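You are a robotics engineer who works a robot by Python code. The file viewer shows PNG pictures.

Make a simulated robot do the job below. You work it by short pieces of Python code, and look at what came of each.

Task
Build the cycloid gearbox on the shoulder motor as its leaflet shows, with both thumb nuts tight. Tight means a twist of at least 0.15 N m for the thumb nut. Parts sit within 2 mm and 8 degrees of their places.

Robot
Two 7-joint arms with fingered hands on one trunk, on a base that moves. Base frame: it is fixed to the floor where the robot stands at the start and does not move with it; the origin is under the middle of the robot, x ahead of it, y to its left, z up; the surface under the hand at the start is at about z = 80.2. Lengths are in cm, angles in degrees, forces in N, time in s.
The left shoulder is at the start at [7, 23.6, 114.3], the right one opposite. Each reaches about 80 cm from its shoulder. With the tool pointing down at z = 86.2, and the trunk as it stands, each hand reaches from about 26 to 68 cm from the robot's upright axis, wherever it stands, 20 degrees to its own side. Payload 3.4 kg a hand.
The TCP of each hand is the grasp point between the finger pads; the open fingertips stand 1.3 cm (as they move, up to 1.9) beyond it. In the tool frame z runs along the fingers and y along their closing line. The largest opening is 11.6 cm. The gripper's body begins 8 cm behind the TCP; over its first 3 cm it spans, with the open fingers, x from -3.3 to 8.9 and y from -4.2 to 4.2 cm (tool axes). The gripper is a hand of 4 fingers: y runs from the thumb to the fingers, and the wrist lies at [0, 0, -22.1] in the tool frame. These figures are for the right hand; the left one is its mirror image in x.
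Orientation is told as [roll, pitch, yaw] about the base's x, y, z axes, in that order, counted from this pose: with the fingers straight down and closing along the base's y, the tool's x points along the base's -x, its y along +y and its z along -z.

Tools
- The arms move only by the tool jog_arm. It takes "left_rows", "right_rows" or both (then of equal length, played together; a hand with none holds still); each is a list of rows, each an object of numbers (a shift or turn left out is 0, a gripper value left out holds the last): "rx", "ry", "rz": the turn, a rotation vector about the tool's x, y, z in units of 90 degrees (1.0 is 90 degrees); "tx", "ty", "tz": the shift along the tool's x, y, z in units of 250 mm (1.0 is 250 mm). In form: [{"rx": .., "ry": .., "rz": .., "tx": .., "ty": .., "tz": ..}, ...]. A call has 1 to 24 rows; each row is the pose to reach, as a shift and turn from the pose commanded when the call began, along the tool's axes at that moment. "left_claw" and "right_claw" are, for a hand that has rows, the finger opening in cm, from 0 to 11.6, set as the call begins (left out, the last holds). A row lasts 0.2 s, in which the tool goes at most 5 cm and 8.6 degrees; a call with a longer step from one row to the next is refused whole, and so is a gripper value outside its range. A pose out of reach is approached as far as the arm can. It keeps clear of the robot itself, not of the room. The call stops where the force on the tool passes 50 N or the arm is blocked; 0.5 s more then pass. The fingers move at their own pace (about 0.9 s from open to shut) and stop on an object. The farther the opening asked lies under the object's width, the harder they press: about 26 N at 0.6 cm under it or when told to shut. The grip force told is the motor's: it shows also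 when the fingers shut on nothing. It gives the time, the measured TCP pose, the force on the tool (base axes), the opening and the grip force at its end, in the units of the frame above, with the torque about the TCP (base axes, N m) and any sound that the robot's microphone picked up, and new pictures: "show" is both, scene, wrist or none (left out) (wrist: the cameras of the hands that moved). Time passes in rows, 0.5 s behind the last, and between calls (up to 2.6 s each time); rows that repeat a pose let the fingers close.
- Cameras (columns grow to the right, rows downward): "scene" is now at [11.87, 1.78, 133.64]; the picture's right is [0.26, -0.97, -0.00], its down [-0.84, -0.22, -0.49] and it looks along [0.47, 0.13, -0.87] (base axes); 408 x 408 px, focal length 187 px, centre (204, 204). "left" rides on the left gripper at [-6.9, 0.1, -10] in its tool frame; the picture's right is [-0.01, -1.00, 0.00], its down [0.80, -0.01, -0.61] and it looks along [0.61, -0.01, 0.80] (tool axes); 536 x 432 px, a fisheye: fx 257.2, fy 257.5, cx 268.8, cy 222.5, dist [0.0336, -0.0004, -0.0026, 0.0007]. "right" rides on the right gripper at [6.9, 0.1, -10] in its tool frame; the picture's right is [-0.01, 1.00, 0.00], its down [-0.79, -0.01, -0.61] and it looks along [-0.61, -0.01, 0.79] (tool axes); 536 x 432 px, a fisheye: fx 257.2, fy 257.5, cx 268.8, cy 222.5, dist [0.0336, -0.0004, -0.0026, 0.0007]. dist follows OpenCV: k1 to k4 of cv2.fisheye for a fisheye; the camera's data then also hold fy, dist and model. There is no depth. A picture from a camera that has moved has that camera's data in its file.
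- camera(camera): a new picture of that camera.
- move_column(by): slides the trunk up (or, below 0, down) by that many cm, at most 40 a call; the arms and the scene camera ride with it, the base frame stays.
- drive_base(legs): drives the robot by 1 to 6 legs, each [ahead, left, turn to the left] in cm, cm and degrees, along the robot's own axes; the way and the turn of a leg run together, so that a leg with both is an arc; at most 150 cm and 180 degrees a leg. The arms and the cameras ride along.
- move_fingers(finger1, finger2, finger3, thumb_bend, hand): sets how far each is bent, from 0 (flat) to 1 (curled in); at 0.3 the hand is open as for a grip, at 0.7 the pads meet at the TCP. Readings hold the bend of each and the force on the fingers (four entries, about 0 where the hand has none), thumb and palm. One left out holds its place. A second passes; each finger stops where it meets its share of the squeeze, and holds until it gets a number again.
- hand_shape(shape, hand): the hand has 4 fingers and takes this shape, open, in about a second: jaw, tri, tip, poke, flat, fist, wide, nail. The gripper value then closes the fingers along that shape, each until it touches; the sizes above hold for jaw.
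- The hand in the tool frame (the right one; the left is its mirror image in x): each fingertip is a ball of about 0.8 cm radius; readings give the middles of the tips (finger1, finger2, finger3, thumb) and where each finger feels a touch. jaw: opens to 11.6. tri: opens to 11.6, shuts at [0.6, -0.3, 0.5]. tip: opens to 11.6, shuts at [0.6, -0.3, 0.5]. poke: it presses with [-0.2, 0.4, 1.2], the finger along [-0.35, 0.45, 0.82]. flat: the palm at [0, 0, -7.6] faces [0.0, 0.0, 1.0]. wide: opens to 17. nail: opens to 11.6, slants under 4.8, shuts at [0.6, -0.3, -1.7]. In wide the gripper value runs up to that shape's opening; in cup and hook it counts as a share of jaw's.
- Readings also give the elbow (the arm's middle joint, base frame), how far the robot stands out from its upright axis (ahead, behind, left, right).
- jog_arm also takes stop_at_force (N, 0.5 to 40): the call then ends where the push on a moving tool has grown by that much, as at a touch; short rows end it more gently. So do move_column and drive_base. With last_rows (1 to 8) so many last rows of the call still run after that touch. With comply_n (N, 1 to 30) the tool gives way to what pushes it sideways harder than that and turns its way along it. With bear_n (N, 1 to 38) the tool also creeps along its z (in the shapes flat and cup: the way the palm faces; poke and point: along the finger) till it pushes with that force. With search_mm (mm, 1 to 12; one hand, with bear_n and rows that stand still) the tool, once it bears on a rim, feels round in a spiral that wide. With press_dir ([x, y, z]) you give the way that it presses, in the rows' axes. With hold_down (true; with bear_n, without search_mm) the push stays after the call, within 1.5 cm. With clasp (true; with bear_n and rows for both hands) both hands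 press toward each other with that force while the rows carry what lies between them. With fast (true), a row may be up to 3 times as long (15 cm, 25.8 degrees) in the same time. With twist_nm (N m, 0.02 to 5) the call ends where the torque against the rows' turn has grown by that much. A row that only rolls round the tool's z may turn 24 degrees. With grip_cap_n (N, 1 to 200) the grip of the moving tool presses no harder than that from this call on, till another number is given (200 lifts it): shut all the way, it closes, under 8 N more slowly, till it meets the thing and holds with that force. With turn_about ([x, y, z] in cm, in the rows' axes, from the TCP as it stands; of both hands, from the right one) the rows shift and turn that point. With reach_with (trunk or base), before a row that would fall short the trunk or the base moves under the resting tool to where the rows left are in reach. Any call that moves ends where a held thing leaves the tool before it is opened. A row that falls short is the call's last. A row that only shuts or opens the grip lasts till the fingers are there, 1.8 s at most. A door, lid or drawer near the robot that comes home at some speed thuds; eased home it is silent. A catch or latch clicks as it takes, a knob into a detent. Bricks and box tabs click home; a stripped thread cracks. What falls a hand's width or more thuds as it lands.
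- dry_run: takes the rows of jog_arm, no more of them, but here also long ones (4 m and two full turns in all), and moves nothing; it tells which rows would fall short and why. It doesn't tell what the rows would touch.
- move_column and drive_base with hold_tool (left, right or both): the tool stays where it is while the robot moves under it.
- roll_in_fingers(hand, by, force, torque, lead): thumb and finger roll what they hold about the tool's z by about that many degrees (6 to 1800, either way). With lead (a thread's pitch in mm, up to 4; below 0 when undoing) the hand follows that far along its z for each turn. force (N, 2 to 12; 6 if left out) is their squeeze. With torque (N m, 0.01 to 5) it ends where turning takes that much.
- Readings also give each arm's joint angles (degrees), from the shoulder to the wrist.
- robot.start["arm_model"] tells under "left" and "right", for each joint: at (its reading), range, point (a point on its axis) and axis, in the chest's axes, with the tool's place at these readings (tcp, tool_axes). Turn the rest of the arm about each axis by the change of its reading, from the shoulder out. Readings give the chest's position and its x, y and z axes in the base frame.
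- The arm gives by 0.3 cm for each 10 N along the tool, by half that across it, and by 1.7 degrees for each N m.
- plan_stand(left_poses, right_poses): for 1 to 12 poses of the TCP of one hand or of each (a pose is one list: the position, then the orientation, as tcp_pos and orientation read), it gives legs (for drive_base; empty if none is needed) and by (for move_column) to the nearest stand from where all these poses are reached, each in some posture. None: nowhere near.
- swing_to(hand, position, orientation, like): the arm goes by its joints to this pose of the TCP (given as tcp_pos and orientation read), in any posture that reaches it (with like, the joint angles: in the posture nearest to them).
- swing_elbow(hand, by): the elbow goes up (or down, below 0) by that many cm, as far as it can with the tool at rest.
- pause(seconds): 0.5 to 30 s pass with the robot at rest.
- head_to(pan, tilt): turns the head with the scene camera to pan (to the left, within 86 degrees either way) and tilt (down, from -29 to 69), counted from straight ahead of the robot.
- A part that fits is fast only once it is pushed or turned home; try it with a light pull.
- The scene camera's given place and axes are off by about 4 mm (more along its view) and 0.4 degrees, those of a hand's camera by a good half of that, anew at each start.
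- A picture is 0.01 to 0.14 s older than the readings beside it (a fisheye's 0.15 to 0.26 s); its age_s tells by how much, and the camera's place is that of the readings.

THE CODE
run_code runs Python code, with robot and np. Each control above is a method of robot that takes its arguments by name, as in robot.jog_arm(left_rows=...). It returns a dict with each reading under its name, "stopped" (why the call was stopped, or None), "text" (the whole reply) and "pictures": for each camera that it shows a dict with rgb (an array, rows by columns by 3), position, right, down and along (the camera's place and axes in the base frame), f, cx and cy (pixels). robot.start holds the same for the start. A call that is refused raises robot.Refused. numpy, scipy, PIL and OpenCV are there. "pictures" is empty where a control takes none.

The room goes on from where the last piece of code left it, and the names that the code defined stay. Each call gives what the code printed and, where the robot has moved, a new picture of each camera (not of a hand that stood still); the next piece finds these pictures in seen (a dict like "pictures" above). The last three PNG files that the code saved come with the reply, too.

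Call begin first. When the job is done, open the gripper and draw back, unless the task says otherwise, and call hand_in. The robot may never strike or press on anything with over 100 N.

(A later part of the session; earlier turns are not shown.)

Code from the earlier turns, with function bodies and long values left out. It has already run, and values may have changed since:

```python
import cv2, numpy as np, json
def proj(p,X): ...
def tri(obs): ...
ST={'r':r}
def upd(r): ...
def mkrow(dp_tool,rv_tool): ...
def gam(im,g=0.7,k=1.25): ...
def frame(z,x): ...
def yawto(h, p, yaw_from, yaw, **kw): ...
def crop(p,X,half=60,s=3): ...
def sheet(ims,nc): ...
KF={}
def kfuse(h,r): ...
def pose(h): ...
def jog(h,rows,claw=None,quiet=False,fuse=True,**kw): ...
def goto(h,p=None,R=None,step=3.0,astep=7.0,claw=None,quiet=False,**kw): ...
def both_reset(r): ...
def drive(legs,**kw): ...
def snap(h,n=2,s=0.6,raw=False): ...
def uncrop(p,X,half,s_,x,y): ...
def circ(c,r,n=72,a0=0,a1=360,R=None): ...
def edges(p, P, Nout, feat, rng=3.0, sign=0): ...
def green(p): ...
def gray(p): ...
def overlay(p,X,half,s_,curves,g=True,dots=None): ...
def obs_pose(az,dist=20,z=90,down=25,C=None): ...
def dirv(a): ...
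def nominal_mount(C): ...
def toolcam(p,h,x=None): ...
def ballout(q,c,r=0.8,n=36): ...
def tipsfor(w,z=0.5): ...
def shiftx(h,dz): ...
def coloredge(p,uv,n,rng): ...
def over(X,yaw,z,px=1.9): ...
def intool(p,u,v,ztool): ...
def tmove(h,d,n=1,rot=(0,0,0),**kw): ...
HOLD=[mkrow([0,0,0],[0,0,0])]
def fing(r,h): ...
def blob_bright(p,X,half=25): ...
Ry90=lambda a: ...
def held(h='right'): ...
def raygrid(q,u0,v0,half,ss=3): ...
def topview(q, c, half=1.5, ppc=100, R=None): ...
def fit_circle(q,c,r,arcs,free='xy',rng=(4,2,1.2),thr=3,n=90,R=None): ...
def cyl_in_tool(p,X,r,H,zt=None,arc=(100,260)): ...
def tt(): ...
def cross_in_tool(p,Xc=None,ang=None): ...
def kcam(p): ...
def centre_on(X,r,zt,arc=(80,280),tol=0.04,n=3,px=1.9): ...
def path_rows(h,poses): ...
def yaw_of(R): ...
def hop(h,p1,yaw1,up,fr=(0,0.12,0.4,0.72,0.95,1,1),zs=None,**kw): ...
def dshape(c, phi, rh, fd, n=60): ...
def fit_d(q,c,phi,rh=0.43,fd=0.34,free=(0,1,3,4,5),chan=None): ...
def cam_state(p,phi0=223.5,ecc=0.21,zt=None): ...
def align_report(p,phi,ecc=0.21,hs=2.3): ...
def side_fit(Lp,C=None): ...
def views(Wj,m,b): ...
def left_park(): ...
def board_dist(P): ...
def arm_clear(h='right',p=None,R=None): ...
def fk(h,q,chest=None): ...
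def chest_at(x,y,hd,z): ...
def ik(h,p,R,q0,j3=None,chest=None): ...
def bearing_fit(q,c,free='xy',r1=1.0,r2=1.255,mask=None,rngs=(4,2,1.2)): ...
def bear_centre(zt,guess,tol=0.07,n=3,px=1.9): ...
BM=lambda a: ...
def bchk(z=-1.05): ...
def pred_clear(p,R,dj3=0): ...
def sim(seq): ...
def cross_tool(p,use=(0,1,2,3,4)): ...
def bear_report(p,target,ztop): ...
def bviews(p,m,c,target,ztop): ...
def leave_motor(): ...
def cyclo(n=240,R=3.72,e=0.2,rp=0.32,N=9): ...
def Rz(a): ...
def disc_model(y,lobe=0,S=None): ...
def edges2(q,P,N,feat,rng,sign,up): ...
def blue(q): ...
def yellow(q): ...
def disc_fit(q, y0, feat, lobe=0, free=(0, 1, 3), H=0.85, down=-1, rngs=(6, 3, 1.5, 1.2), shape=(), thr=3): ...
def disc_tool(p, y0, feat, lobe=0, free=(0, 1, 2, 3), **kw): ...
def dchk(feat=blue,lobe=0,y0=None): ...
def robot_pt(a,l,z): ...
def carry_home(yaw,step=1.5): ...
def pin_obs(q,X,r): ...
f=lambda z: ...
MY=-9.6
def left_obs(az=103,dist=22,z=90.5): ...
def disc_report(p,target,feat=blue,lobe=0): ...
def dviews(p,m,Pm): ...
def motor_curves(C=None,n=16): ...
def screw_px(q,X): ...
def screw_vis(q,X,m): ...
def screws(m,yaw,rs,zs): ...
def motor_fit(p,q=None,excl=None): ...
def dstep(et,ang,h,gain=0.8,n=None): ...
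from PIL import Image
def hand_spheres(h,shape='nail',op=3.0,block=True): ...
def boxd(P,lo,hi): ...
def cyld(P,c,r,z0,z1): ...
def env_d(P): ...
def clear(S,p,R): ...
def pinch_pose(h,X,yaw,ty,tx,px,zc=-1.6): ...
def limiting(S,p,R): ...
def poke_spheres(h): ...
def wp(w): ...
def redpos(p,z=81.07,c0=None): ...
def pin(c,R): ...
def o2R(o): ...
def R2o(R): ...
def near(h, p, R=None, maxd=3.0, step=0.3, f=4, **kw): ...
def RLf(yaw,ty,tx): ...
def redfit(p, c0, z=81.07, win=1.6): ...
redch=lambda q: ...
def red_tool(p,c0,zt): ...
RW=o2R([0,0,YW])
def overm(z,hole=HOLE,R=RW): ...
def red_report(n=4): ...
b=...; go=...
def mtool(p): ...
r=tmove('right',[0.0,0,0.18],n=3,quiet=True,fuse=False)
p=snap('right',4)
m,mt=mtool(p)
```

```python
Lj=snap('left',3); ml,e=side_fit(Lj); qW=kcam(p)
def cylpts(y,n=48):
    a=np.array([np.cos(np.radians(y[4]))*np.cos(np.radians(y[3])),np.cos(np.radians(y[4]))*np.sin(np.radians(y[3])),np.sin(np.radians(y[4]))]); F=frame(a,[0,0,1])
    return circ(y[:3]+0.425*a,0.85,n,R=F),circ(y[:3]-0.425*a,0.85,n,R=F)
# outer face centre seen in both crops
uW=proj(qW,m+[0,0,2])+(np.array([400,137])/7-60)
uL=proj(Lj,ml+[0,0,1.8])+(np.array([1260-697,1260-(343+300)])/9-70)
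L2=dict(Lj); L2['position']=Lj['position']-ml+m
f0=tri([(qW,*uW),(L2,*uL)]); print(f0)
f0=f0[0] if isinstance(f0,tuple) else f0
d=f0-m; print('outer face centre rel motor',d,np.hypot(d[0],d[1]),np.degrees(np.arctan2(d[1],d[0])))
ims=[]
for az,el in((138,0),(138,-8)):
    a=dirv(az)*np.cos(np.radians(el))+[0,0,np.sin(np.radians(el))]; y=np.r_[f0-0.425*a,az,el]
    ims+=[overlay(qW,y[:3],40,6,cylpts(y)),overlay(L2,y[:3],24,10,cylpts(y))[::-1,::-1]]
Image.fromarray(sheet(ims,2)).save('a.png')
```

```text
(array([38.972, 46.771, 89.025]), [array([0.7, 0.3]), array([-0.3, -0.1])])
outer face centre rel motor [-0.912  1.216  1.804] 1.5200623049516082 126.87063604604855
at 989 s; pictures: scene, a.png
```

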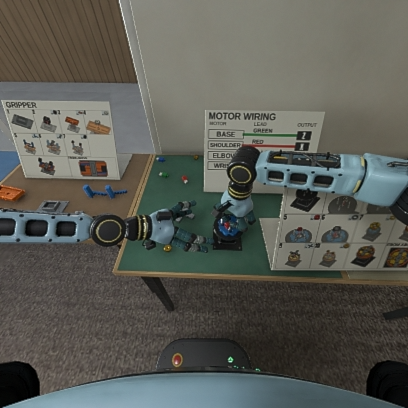

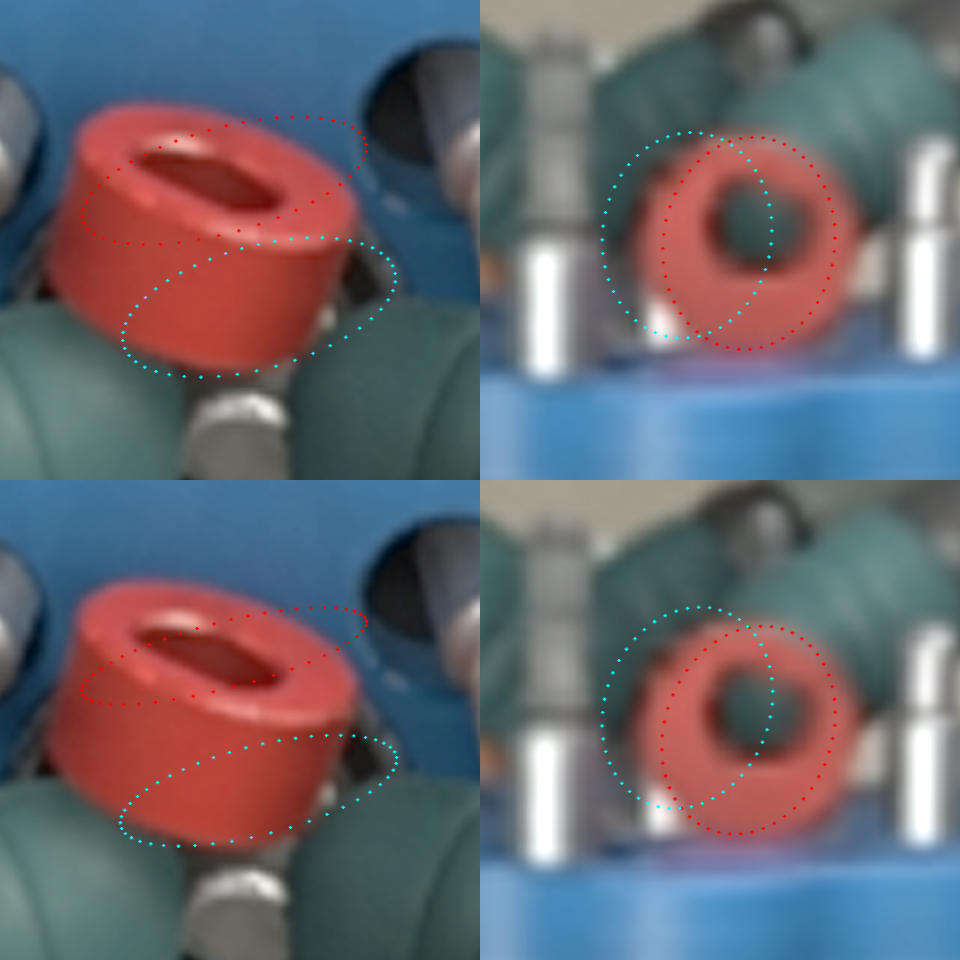

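```python
r=jog('right',HOLD*6,claw=1.5,quiet=True); print(r['right_finger forces'])
r=tmove('right',[-0.15,0,-0.6],n=3,quiet=True)
r=tmove('right',[0,0,-5.4],n=6,quiet=True)
r=upd(robot.hand_shape(shape='poke',hand='right')); r=jog('right',HOLD*3,quiet=True); print(r['right_fingertips'])
p=snap('right',4); m,mt=mtool(p); print(m,mt)
Lj=snap('left',3); ml,e=side_fit(Lj); L2=dict(Lj); L2['position']=Lj['position']-ml+m; qW=kcam(p)
y=np.r_[m+[-0.78,0.81,1.76],108,0]
Image.fromarray(sheet([overlay(qW,y[:3],40,6,cylpts(y)),overlay(L2,y[:3],24,10,cylpts(y))[::-1,::-1]],2)).save('a.png')
```

```text
[0.0, 0.0, 0.0, 0.0, 0.0, 0.1]
[[1.91, 1.26, -2.1], [-1.84, 1.17, -2.1], [-1.89, -1.23, -2.04], [0.07, 0.1, 0.6]]
[39.935 45.669 87.309] [2.058 0.175 4.026]
at 998 s; pictures: scene, right, a.png
```

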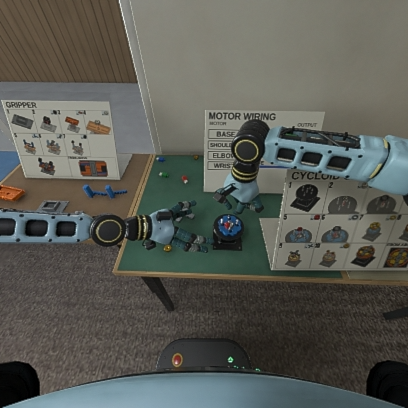

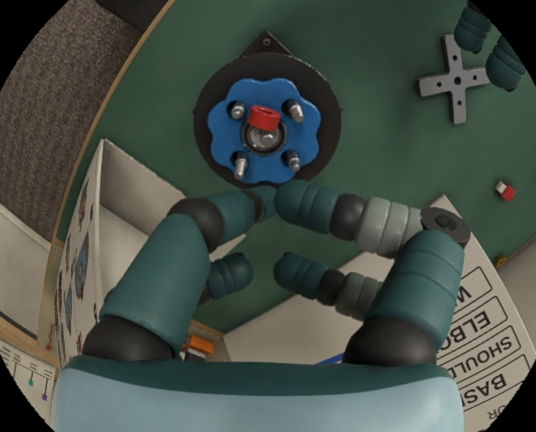

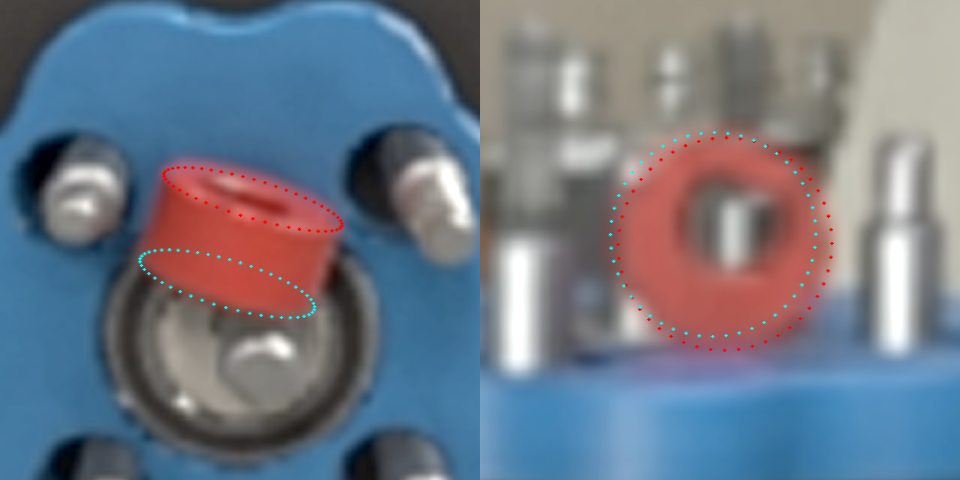

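```python
Image.fromarray(gam(topview(qW,m+[0,0,2.3],1.0,250))).save('c.png')
sd,td=dirv(108),dirv(18); TP=np.array([0.07,0.1,0.6]); MCc=np.array([40.0,45.63,87.17])
def thumb_at(s,t,h): return MCc+s*sd+t*td+[0,0,h]-RW@TP
near('right',thumb_at(-0.3,-0.5,5.0),RW,maxd=4,f=0,step=0.5)
near('right',thumb_at(-0.3,-0.5,3.45),RW,f=3)
p=snap('right',4); m,mt=mtool(p); tb=p['kp']+p['kR']@TP-m; print(m,'ball s,t,h',tb@sd,tb@td,tb[2],ST['r']['right_finger forces'])
Lj=snap('left',3); ml,e=side_fit(Lj)
def sideshot(extra=[]):
    Lj=snap('left',3); ml,e=side_fit(Lj); return overlay(Lj,ml+[0,0,2.0],55,8,[circ(ml+[0,0,2.3],0.4,12)]+[ml+x_ for x_ in extra])[::-1,::-1][100:760]
Image.fromarray(sideshot([circ(tb,0.8,24,R=frame(dirv(103),[0,0,1]))])).save('a.png')
Image.fromarray(gam(crop(kcam(p),m+[0,0,2],60,7))).save('b.png')
```

```text
[39.952 45.553 87.149] ball s,t,h -0.2480575956000313 -0.4334773888024716 3.4514646948550904 [0.0, 0.0, 0.0, 0.0, 0.1, 0.0]
at 1003 s; pictures: scene, right, c.png, a.png, b.png
```

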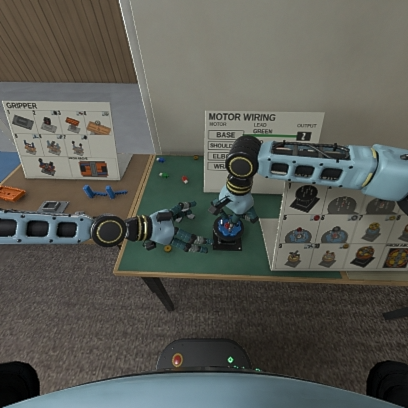

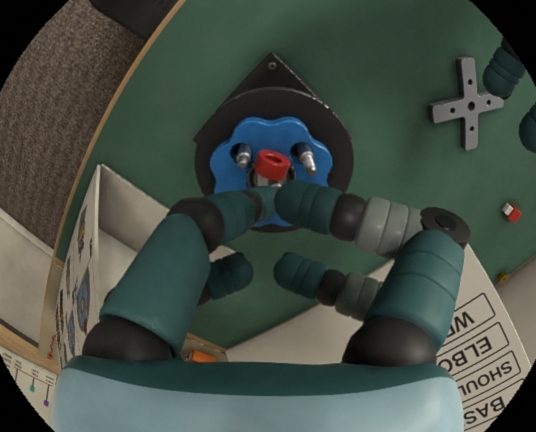

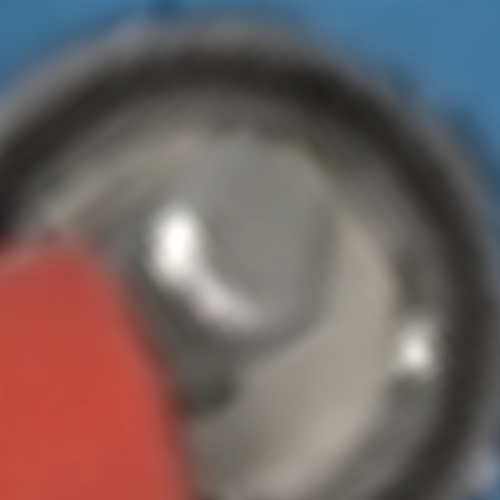

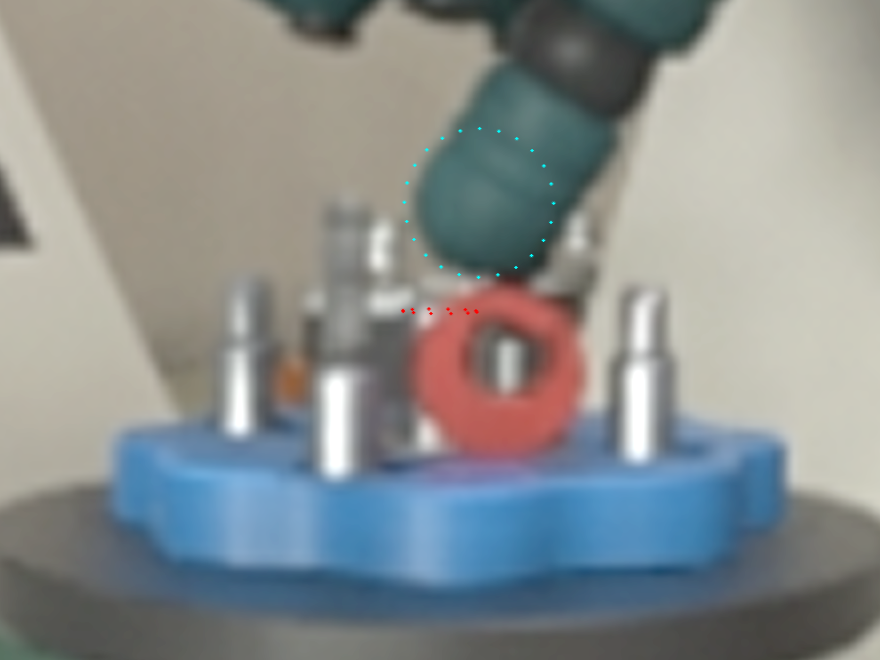

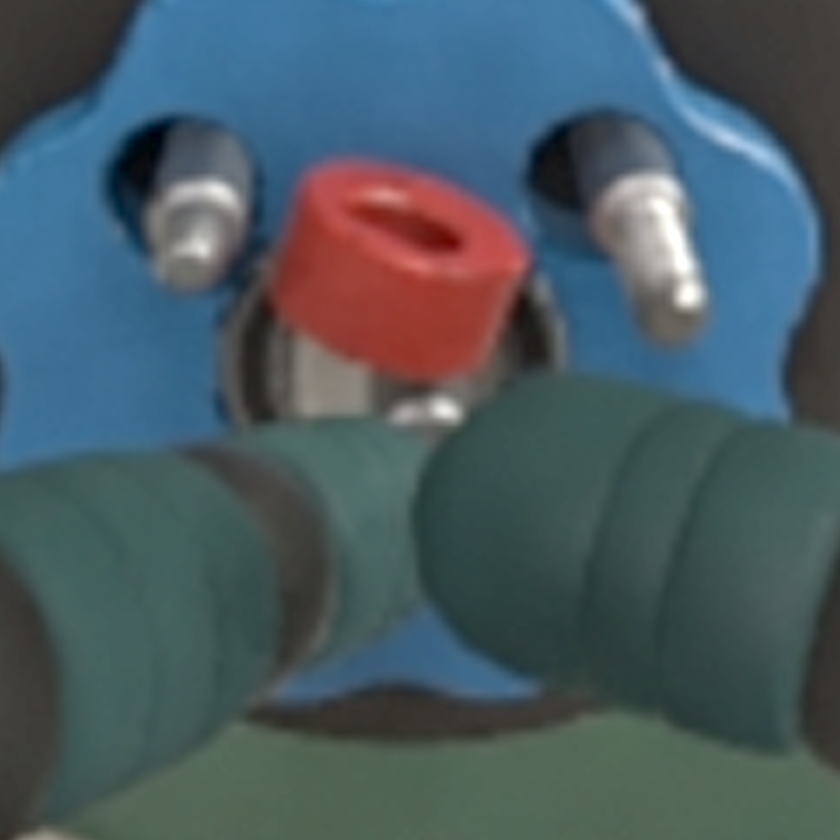

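```python
def col(by,**kw):
    k0={h:dict(KF[h]) for h in KF}; r=upd(robot.move_column(by=by,**kw))
    if r['stopped']: both_reset(r); print('column stopped:',r['stopped'])
    else:
        for h in('left','right'): KF[h]['p']=k0[h]['p']+[0,0,by]; kfuse(h,r)
    return r
print(mt)
r=col(-0.35); print(r['right_tcp_pos'],r['right_wrist_force'],r['right_finger forces'],r['chest position'])
p=snap('right',4); m,mt=mtool(p); tb=p['kp']+p['kR']@TP-m; print(mt,'ball s,t,h',tb@sd,tb@td,tb[2],ST['r']['right_finger forces'])
Image.fromarray(sideshot([circ(tb,0.8,24,R=frame(dirv(103),[0,0,1]))])).save('a.png')
```

```text
[0.181 0.586 1.752]
[39.7, 44.91, 90.81] [-0.4, 0.3, 1.9] [0.0, 0.0, 0.1, 0.0, 0.6, 0.0] [-3.7, 59.28, 115.38]
[0.251 0.641 1.356] ball s,t,h -0.33148220907026055 -0.46535721912606604 3.0555040960861675 [0.0, 0.1, 0.1, 0.1, 0.2, 0.0]
at 1004 s; pictures: scene, right, left, a.png
```

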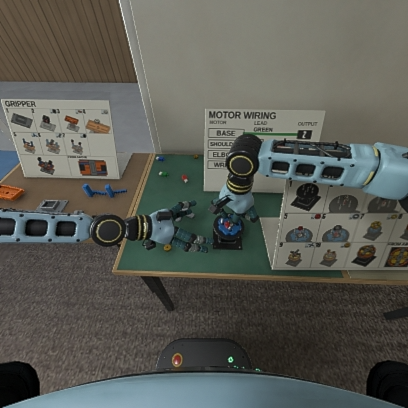

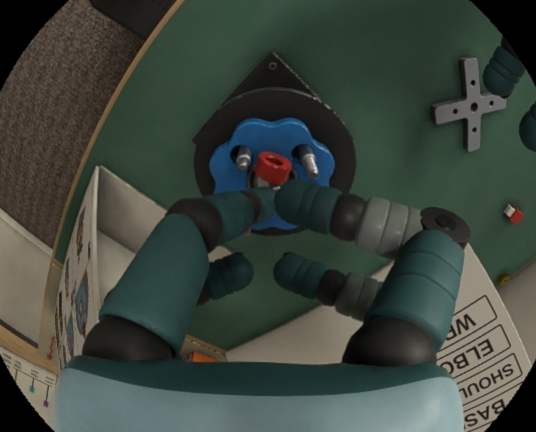

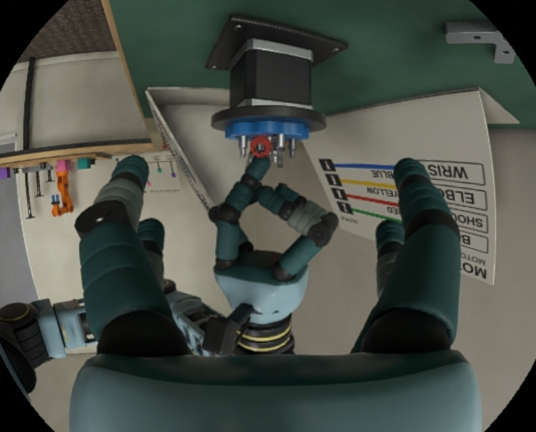

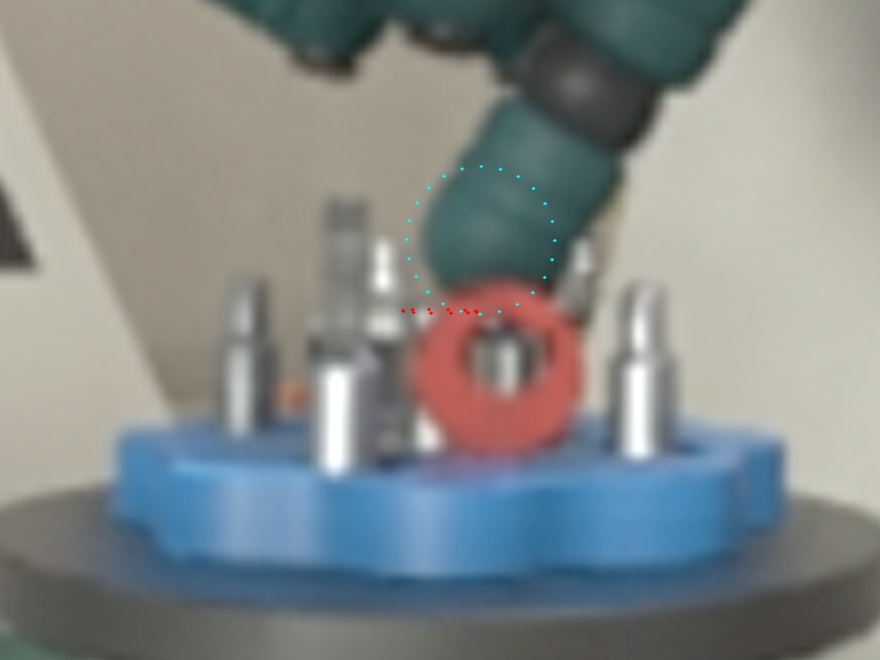

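```python
def path(h,ds,**kw):
    R=pose(h)[1]; return jog(h,[mkrow(R.T@np.array(d,float),np.zeros(3)) for d in ds],**kw)
pts=[(0.1,0.04),(0.25,0.06),(0.4,0.08),(0.55,0.13),(0.7,0.18),(0.85,0.22),(1.0,0.24),(1.15,0.25),(1.3,0.25),(1.42,0.24),(1.55,0.23)]
r=path('right',[s_*sd-0.04*td+[0,0,h_] for s_,h_ in pts]); print(r['right_finger forces'])
p=snap('right',3); m,mt=mtool(p); tb=p['kp']+p['kR']@TP-m; print(mt,'ball s,t,h',tb@sd,tb@td,tb[2],ST['r']['right_finger forces'])
Image.fromarray(sideshot([circ(tb,0.8,24,R=frame(dirv(103),[0,0,1]))])).save('a.png')
Image.fromarray(gam(crop(kcam(p),m+[-1,1,1.5],60,7))).save('b.png')
```

```text
t=1007.0 stop=None pos=[39.18, 46.41, 91.0] ori=[0.1, 0.2, -55.1] F=[-0.3, 0.5, -0.1] T=[-0.02, 0.02, 0.01] w=0.0 gf=0.1
    stops so far : 1, the hardest at 51 N
[0.1, 0.0, 0.1, 0.0, 0.0, 0.0]
[-1.252  0.118  1.566] ball s,t,h 1.2578613017739146 -0.4022373038182726 3.268355898231519 [0.0, 0.0, 0.0, 0.1, 0.0, 0.0]
at 1008 s; pictures: scene, right, a.png, b.png
```

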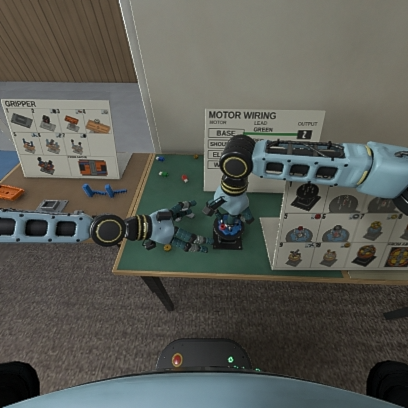

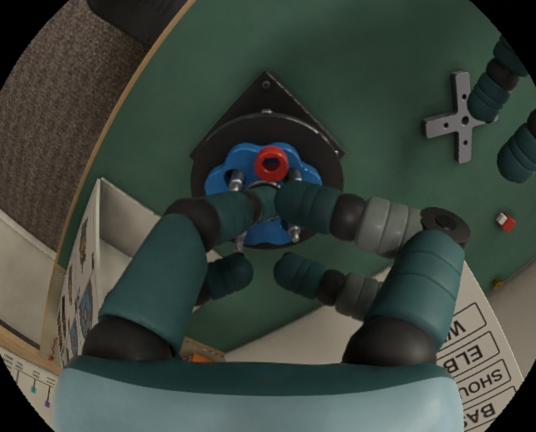

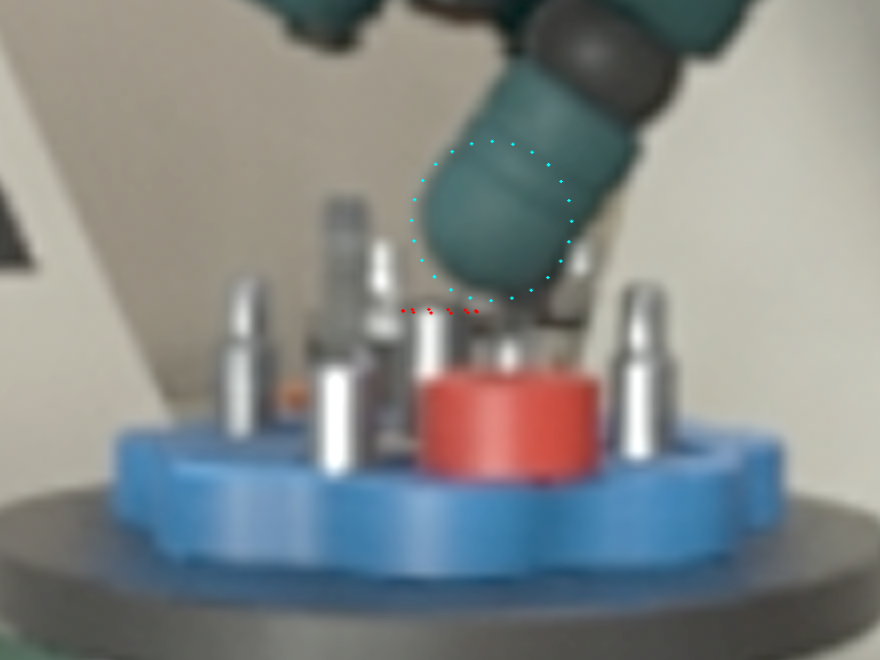

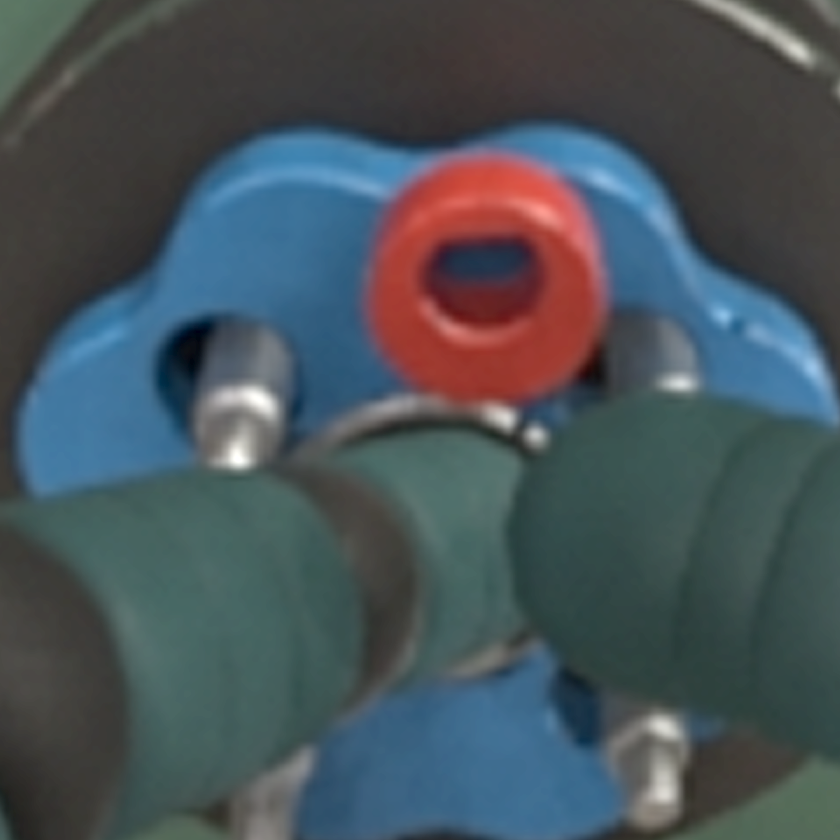

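```python
q=kcam(p); c,e,_=redfit(p,m+[-1.2,2.0,0],z=m[2]+1.73); y,e2,n=fit_circle(q,c,0.85,[(-55-80,-55+80)],'xy',rng=(2,1.2)); print(c-m,y[:3]-m,e2); CR=(c+y[:3])/2-m
Image.fromarray(np.hstack([overlay(q,c,40,7.5,[circ(c,0.85,20)]),gam(topview(q,c,1.5,200))])).save('a.png')
tmove('right',[0,0,-3],n=4,quiet=True)
def finger_pts(op,shape='nail'):
    zb=-1.78 if shape=='nail' else 0.5; yb=op/2+0.8
    b=np.array([2.55,-7.5]); t=np.array([yb,zb]); L1,L2=4.4,5.0; d=np.linalg.norm(t-b); a=(L1**2-L2**2+d*d)/(2*d); hh=np.sqrt(max(L1**2-a*a,0)); e=(t-b)/d; k=b+a*e+hh*np.array([e[1],-e[0]])
    return np.array([t+(k-t)*w for w in np.linspace(0,1,16)])
def pin_clear(C,yaw,ztcp,ops=(2.0,0.8),opf=(2.0,-0.1),px=1.9,rad=0.78):
    # C: pinch centre rel. motor axis, ztcp: TCP height over the plate
    R=o2R([0,0,yaw]); out=[]
    for x_,OP in((px,ops),(-px,opf)):
        P=np.vstack([np.c_[np.full(16,x_-px),sg*F[:,0],F[:,1]] for op in OP for F in[finger_pts(op)] for sg in(1,-1)])@R.T+[C[0],C[1],ztcp]
        d=[cyld(P,(0,0),0.4,0,2.3).min()]
        for i in range(4):
            c_=2.245*dirv(MY+90*i); d.append(min(cyld(P,c_,0.35,0,1.8).min(),cyld(P,c_,0.25,0,3.45 if i%2 else 2.55).min()))
        out.append(np.round(np.array(d)-rad,2))
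    return out
for yw in range(-200,91,10):
    a_,b_=pin_clear(CR,yw,0.88-0.8+0.48,ops=(1.5,0.7),opf=(1.5,-0.1))
    if min(a_.min(),b_.min())>-0.35: print(yw,a_,b_)
```

```text
[-1.31  2.35  1.73] [-1.209  2.181  1.73 ] 0.18759302360724564
-180 [ 0.18  2.47  0.93 -0.07  0.11] [3.9  6.22 4.38 1.79 3.7 ]
-170 [-0.13  2.03  0.76  0.24 -0.21] [3.5  5.77 4.31 1.47 2.93]
-160 [-0.33  1.54  0.58  0.51 -0.01] [3.07 5.21 4.22 1.2  2.15]
-140 [-0.3   0.65  0.19  0.93  1.21] [2.18 3.91 3.93 0.82 0.62]
-130 [-0.08  0.44 -0.01  1.12  1.84] [ 1.74  3.21  3.72  0.73 -0.07]
10 [-0.13  2.03  0.76  0.24 -0.21] [1.82 0.12 1.18 3.97 2.75]
20 [-0.33  1.54  0.58  0.51 -0.01] [2.27 0.74 1.23 4.24 3.52]
40 [-0.3   0.65  0.19  0.93  1.21] [3.15 2.1  1.54 4.64 4.98]
50 [-0.08  0.44 -0.01  1.12  1.84] [3.57 2.82 1.73 4.76 5.63]
60 [ 0.23  0.5  -0.26  1.29  2.41] [3.97 3.53 1.95 4.84 6.21]
at 1009 s; pictures: scene, right, a.png
```

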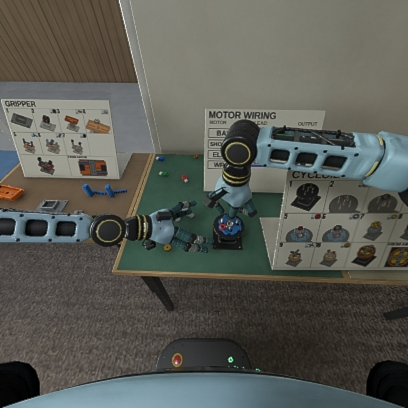

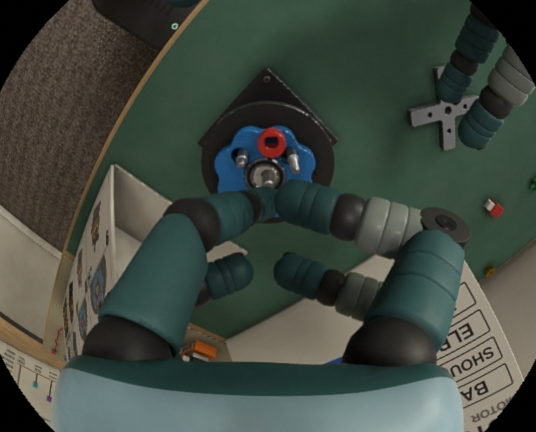

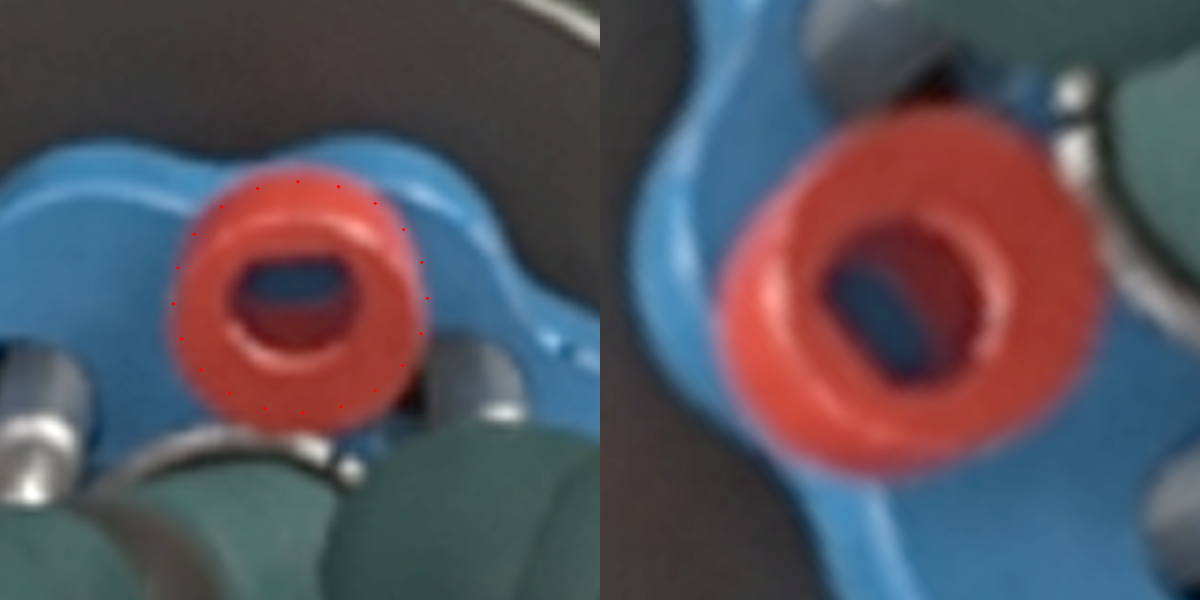

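```python
CR=np.array([-1.19,2.14,1.73])
for yw in list(range(-190,-169,4))+[-136,-132,-128,-124]:
    a_,b_=pin_clear(CR,yw,0.88-0.8+0.48,ops=(1.45,0.7),opf=(1.45,-0.1),rad=0.76); print(yw,a_,b_.min())
r=upd(robot.hand_shape(shape='nail',hand='right')); jog('right',HOLD*5,claw=1.5,quiet=True)
goto('right',overm(91.5),RW,step=1,quiet=True)
def mm(n=4):
    p=snap('right',n); m,mt=mtool(p); return mt
a0=mm(); print('start',a0,mm()-a0)
for by in(-0.15,-0.15,-0.3,-0.6,0.6,-0.3,-0.3):
    col(by); a1=mm(); print('col',by,a1-a0); a0=a1
col(1.2); a0=mm()
for by in(0.15,0.15,0.3,0.6):
    tmove('right',[0,0,by],n=2,quiet=True); a1=mm(); print('arm',by,a1-a0); a0=a1
```

```text
-190 [ 0.41  2.74  0.72 -0.3   0.63] 2.07
-186 [ 0.28  2.63  0.78 -0.17  0.39] 1.93
-182 [ 0.16  2.5   0.85 -0.05  0.15] 1.8
-178 [ 0.05  2.33  0.91  0.08 -0.06] 1.67
-174 [-0.07  2.16  0.87  0.2  -0.19] 1.55
-170 [-0.17  1.98  0.81  0.31 -0.24] 1.44
-136 [-0.27  0.51  0.17  1.02  1.44] 0.38
-132 [-0.18  0.43  0.09  1.1   1.68] 0.11
-128 [-0.07  0.4   0.01  1.17  1.92] -0.13
-124 [ 0.04  0.4  -0.07  1.24  2.14] -0.36
start [ 1.814 -0.19   2.081] [ 0.004 -0.     0.001]
col -0.15 [ 0.044  0.041 -0.147]
col -0.15 [-0.027 -0.037 -0.162]
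col -0.3 [ 0.03   0.003 -0.286]
col -0.6 [ 0.017  0.008 -0.604]
col 0.6 [-0.037 -0.032  0.574]
col -0.3 [ 0.04   0.001 -0.289]
col -0.3 [-0.032 -0.036 -0.256]
arm 0.15 [ 0.043  0.025 -0.175]
arm 0.15 [ 0.018 -0.132 -0.172]
arm 0.3 [ 0.027  0.007 -0.303]
arm 0.6 [-0.092  0.064 -0.498]
at 1032 s; pictures: scene, right
```

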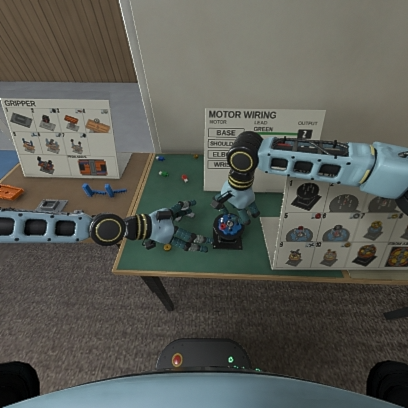

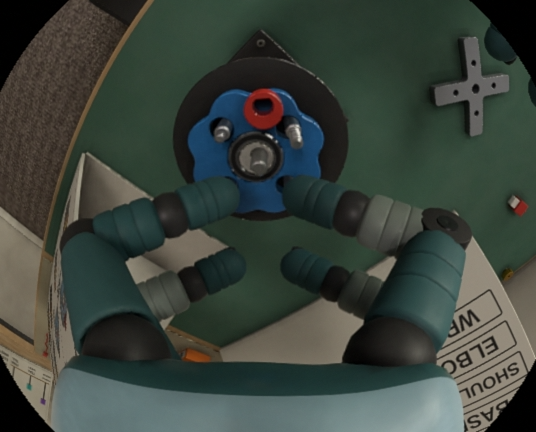

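```python
left_obs(az=100,dist=28,z=90.5)
goto('right',overm(93),RW,step=1,quiet=True)
MCc=np.array([40.02,45.63,87.17]); CRW=MCc+CR
jog('right',HOLD*4,claw=1.3,quiet=True)
yawto('right',over(CRW,-180,93),-55,-180); arm_clear('right'); print(ST['r']['right_joint angles'],ST['r']['right_fingertips'])
near('right',over(CRW,-180,90.3),o2R([0,0,-180]),step=0.5,f=0)
p=snap('right',4); m,e,n,P=motor_fit(p); print(m,e,n); q=kcam(p)
y,e2,n=fit_circle(q,m+CR,0.85,[(100,260)],'xy',rng=(2.5,1.5,1.0)); print(y[:3]-m,e2,'tool',p['kR'].T@(y[:3]-p['kp']))
Image.fromarray(np.hstack([overlay(q,y[:3],60,5,[circ(y[:3],0.85,20)]),gam(topview(q,y[:3],1.5,200))])).save('a.png')
```

```text
elbow [ 23.02  20.89 119.18] forearm axis {'gear': 15.1, 'wiring': 38.4} hand axis {'gear': 15.1, 'wiring': 31.9} hand surface {'gear': 7.6, 'wiring': 24.4}
[100.2, 29.1, -100.9, 106.5, 96.9, -81.9, 158.5] [[1.93, 1.42, -1.7], [-1.89, 1.48, -1.7], [-1.91, -1.59, -1.67], [1.93, -1.44, -1.75]]
[40.021 45.7   87.13 ] 0.1932197437054474 (134, 1)
[-1.279  2.235  1.73 ] 0.18502297413262014 tool [ 1.83  -0.212  1.494]
at 1042 s; pictures: scene, right, left, a.png
```

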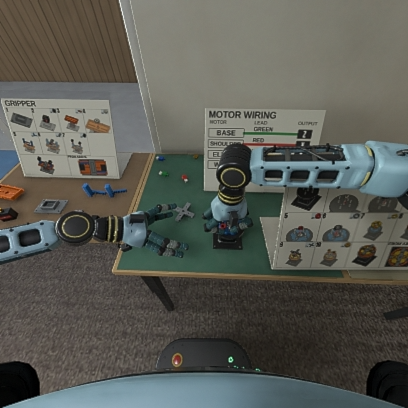

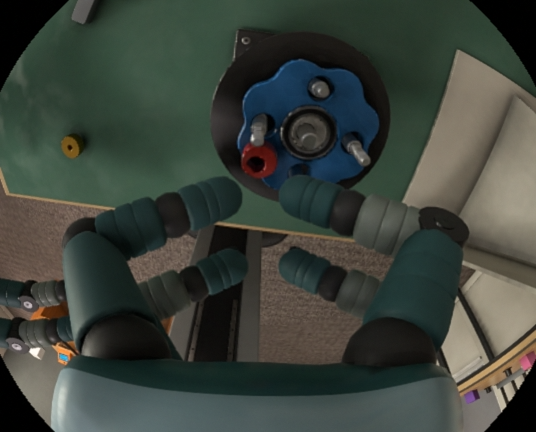

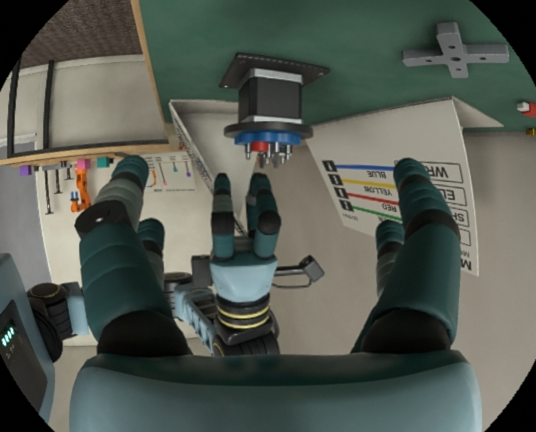

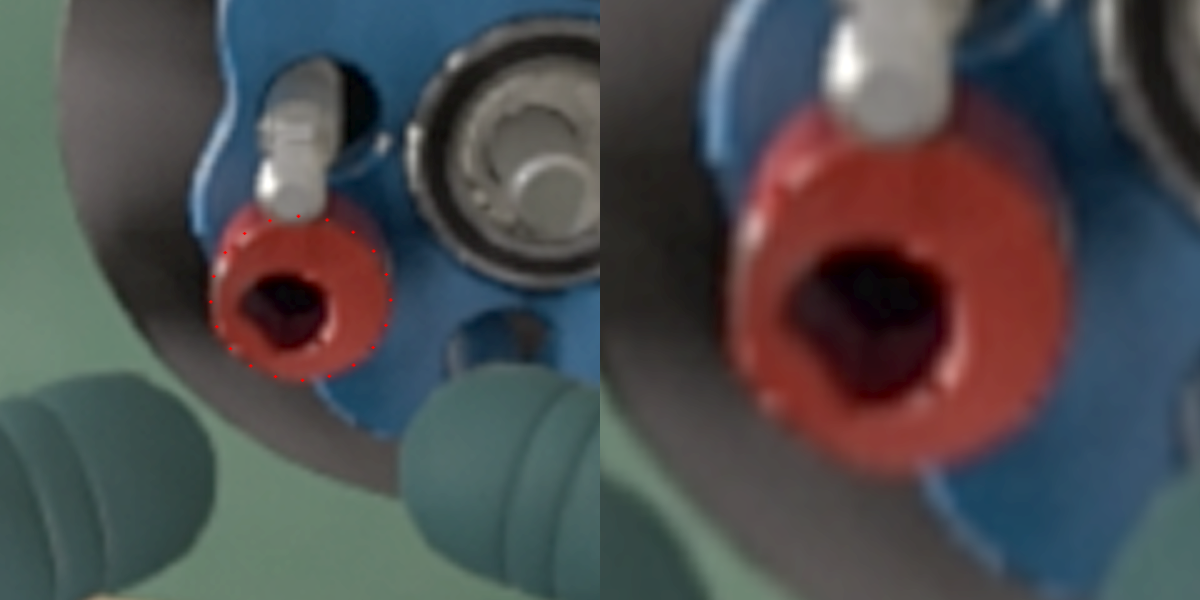

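```python
CR=np.array([-1.24,2.19,1.77])
def state_rel(px=1.9):
    p=snap('right',4); m,e,n,P=motor_fit(p); assert np.linalg.norm(m-MCc)<0.5; return p,m,p['kR'].T@(m+CR-p['kp'])
p,m,t=state_rel(); print(t)
tmove('right',[t[0]-1.84,t[1],0.9],n=3,quiet=True,fuse=False)
for i in range(3):
    p,m,t=state_rel(); print(t)
    if np.hypot(t[0]-1.84,t[1])<0.05: break
    tmove('right',[t[0]-1.84,t[1],0],quiet=True,fuse=False)
for i in range(3):
    d=min(0.6,t[2]+1.05); r=col(-d); p,m,t=state_rel(); print(t,r['right_finger forces'],r['right_wrist_force'],r.get('right_touch'))
    if max(r['right_finger forces'])>1.0 or t[2]<-0.98: break
q=kcam(p); Image.fromarray(overlay(q,m+CR,70,6,[circ(m+CR,0.85,20)])).save('a.png')
```

```text
[ 1.864 -0.164  1.461]
[1.833 0.005 0.471]
[ 1.823  0.034 -0.143] [0.1, 0.0, 0.1, 0.0, 0.1, 0.0] [0.5, 1.1, -0.9] None
[ 1.837 -0.007 -0.752] [0.0, 0.0, 0.1, 0.0, 0.0, 0.0] [-0.7, 0.4, 0.3] None
[ 1.848  0.041 -1.03 ] [0.1, 0.1, 0.0, 0.1, 0.0, 0.1] [0.6, 0.4, 0.9] None
at 1049 s; pictures: scene, right, left, a.png
```

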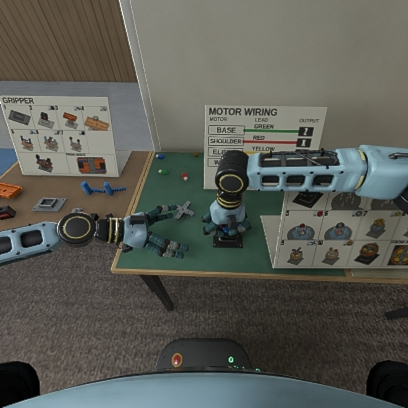

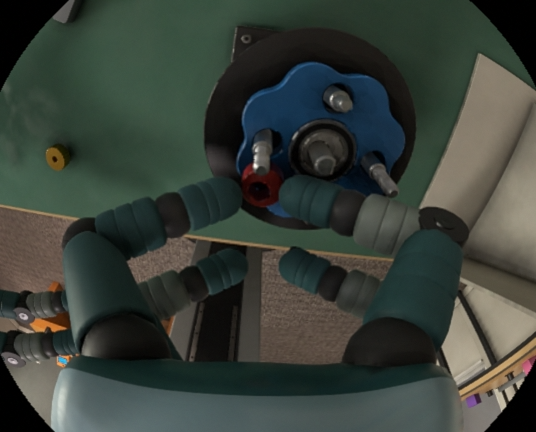

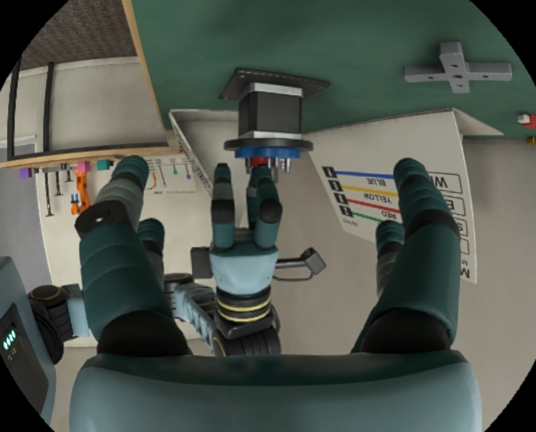

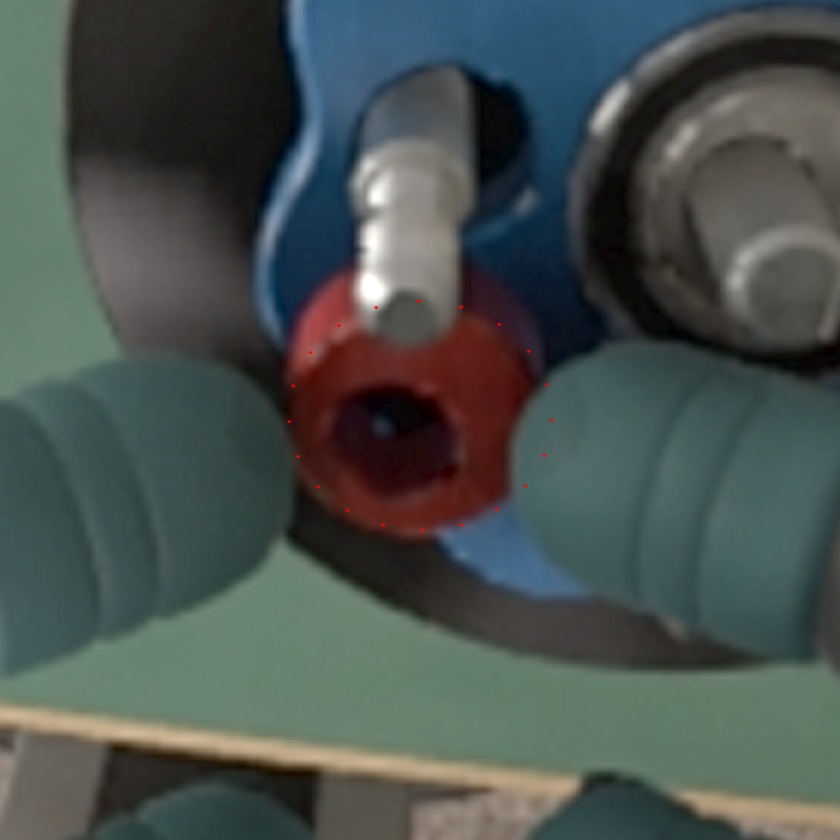

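```python
qt=toolcam(p,'right'); y,e2,n=fit_circle(qt,[1.8,0.0,-1.03],0.85,[(130,230)],'xy',rng=(2,1.2)); print(y,e2)
yd,e=fit_d(qt,y[:3]+0.2*dirv(233),233,0.44,0.33,free=(0,1,3),chan=qt['rgb'][...,0].astype(float)); print(yd,e)
ims=[overlay(qt,y[:3],35,8,[circ(y[:3],0.85,20),dshape(yd[:3],*yd[3:],n=30)[0]])]
col(-0.08)
r=jog('right',HOLD*12,claw=0,grip_cap_n=3); print(r['right_finger forces'],r['right_fingertips'])
p=snap('right',3); ims+=[gam(crop(toolcam(p,'right'),y[:3],35,8))]
r=col(0.4); print(r['right_finger forces'],r.get('right_touch'))
p=snap('right',3); ims+=[gam(crop(toolcam(p,'right'),y[:3],35,8))]
r=col(0.5); print(r['right_finger forces'],r.get('right_touch'),r['right_fingertips'])
p=snap('right',3); ims+=[gam(crop(toolcam(p,'right'),y[:3],35,8))]
Image.fromarray(sheet(ims,2)).save('a.png')
```

```text
[ 1.824 -0.024 -1.03   0.85 ] 0.10644523333668378
[  1.684  -0.159  -1.03  244.483   0.44    0.33 ] 0.25672561553097795
t=1052.2 stop=None pos=[36.96, 47.73, 87.81] ori=[0.0, 0.0, -179.8] F=[-0.2, -0.4, 0.7] T=[0.0, 0.0, -0.01] w=0.47 gf=2.9
    right_mean force : [0.08, 0.23, 1.46]
    right_touch : [[1.92, 0.89, -1.05], None, None, [1.83, -0.77, -1.0]]
    stops so far : 1, the hardest at 51 N
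[3.9, 0.0, 0.1, 0.1, 4.4, 0.0] [[1.92, 1.15, -1.78], [-1.91, 0.7, -1.9], [-1.89, -0.72, -1.94], [1.87, -1.08, -1.75]]
[3.4, 0.0, 0.0, 0.0, 3.4, 0.1] [[1.93, 0.86, -0.88], None, None, [1.81, -0.84, -0.87]]
[3.4, 0.0, 0.0, 0.0, 3.5, 0.0] [[1.85, 0.93, -0.91], None, None, [1.84, -0.75, -0.91]] [[1.92, 1.14, -1.72], [-1.91, 0.7, -1.9], [-1.89, -0.72, -1.94], [1.86, -1.12, -1.72]]
at 1056 s; pictures: scene, right, left, a.png
```

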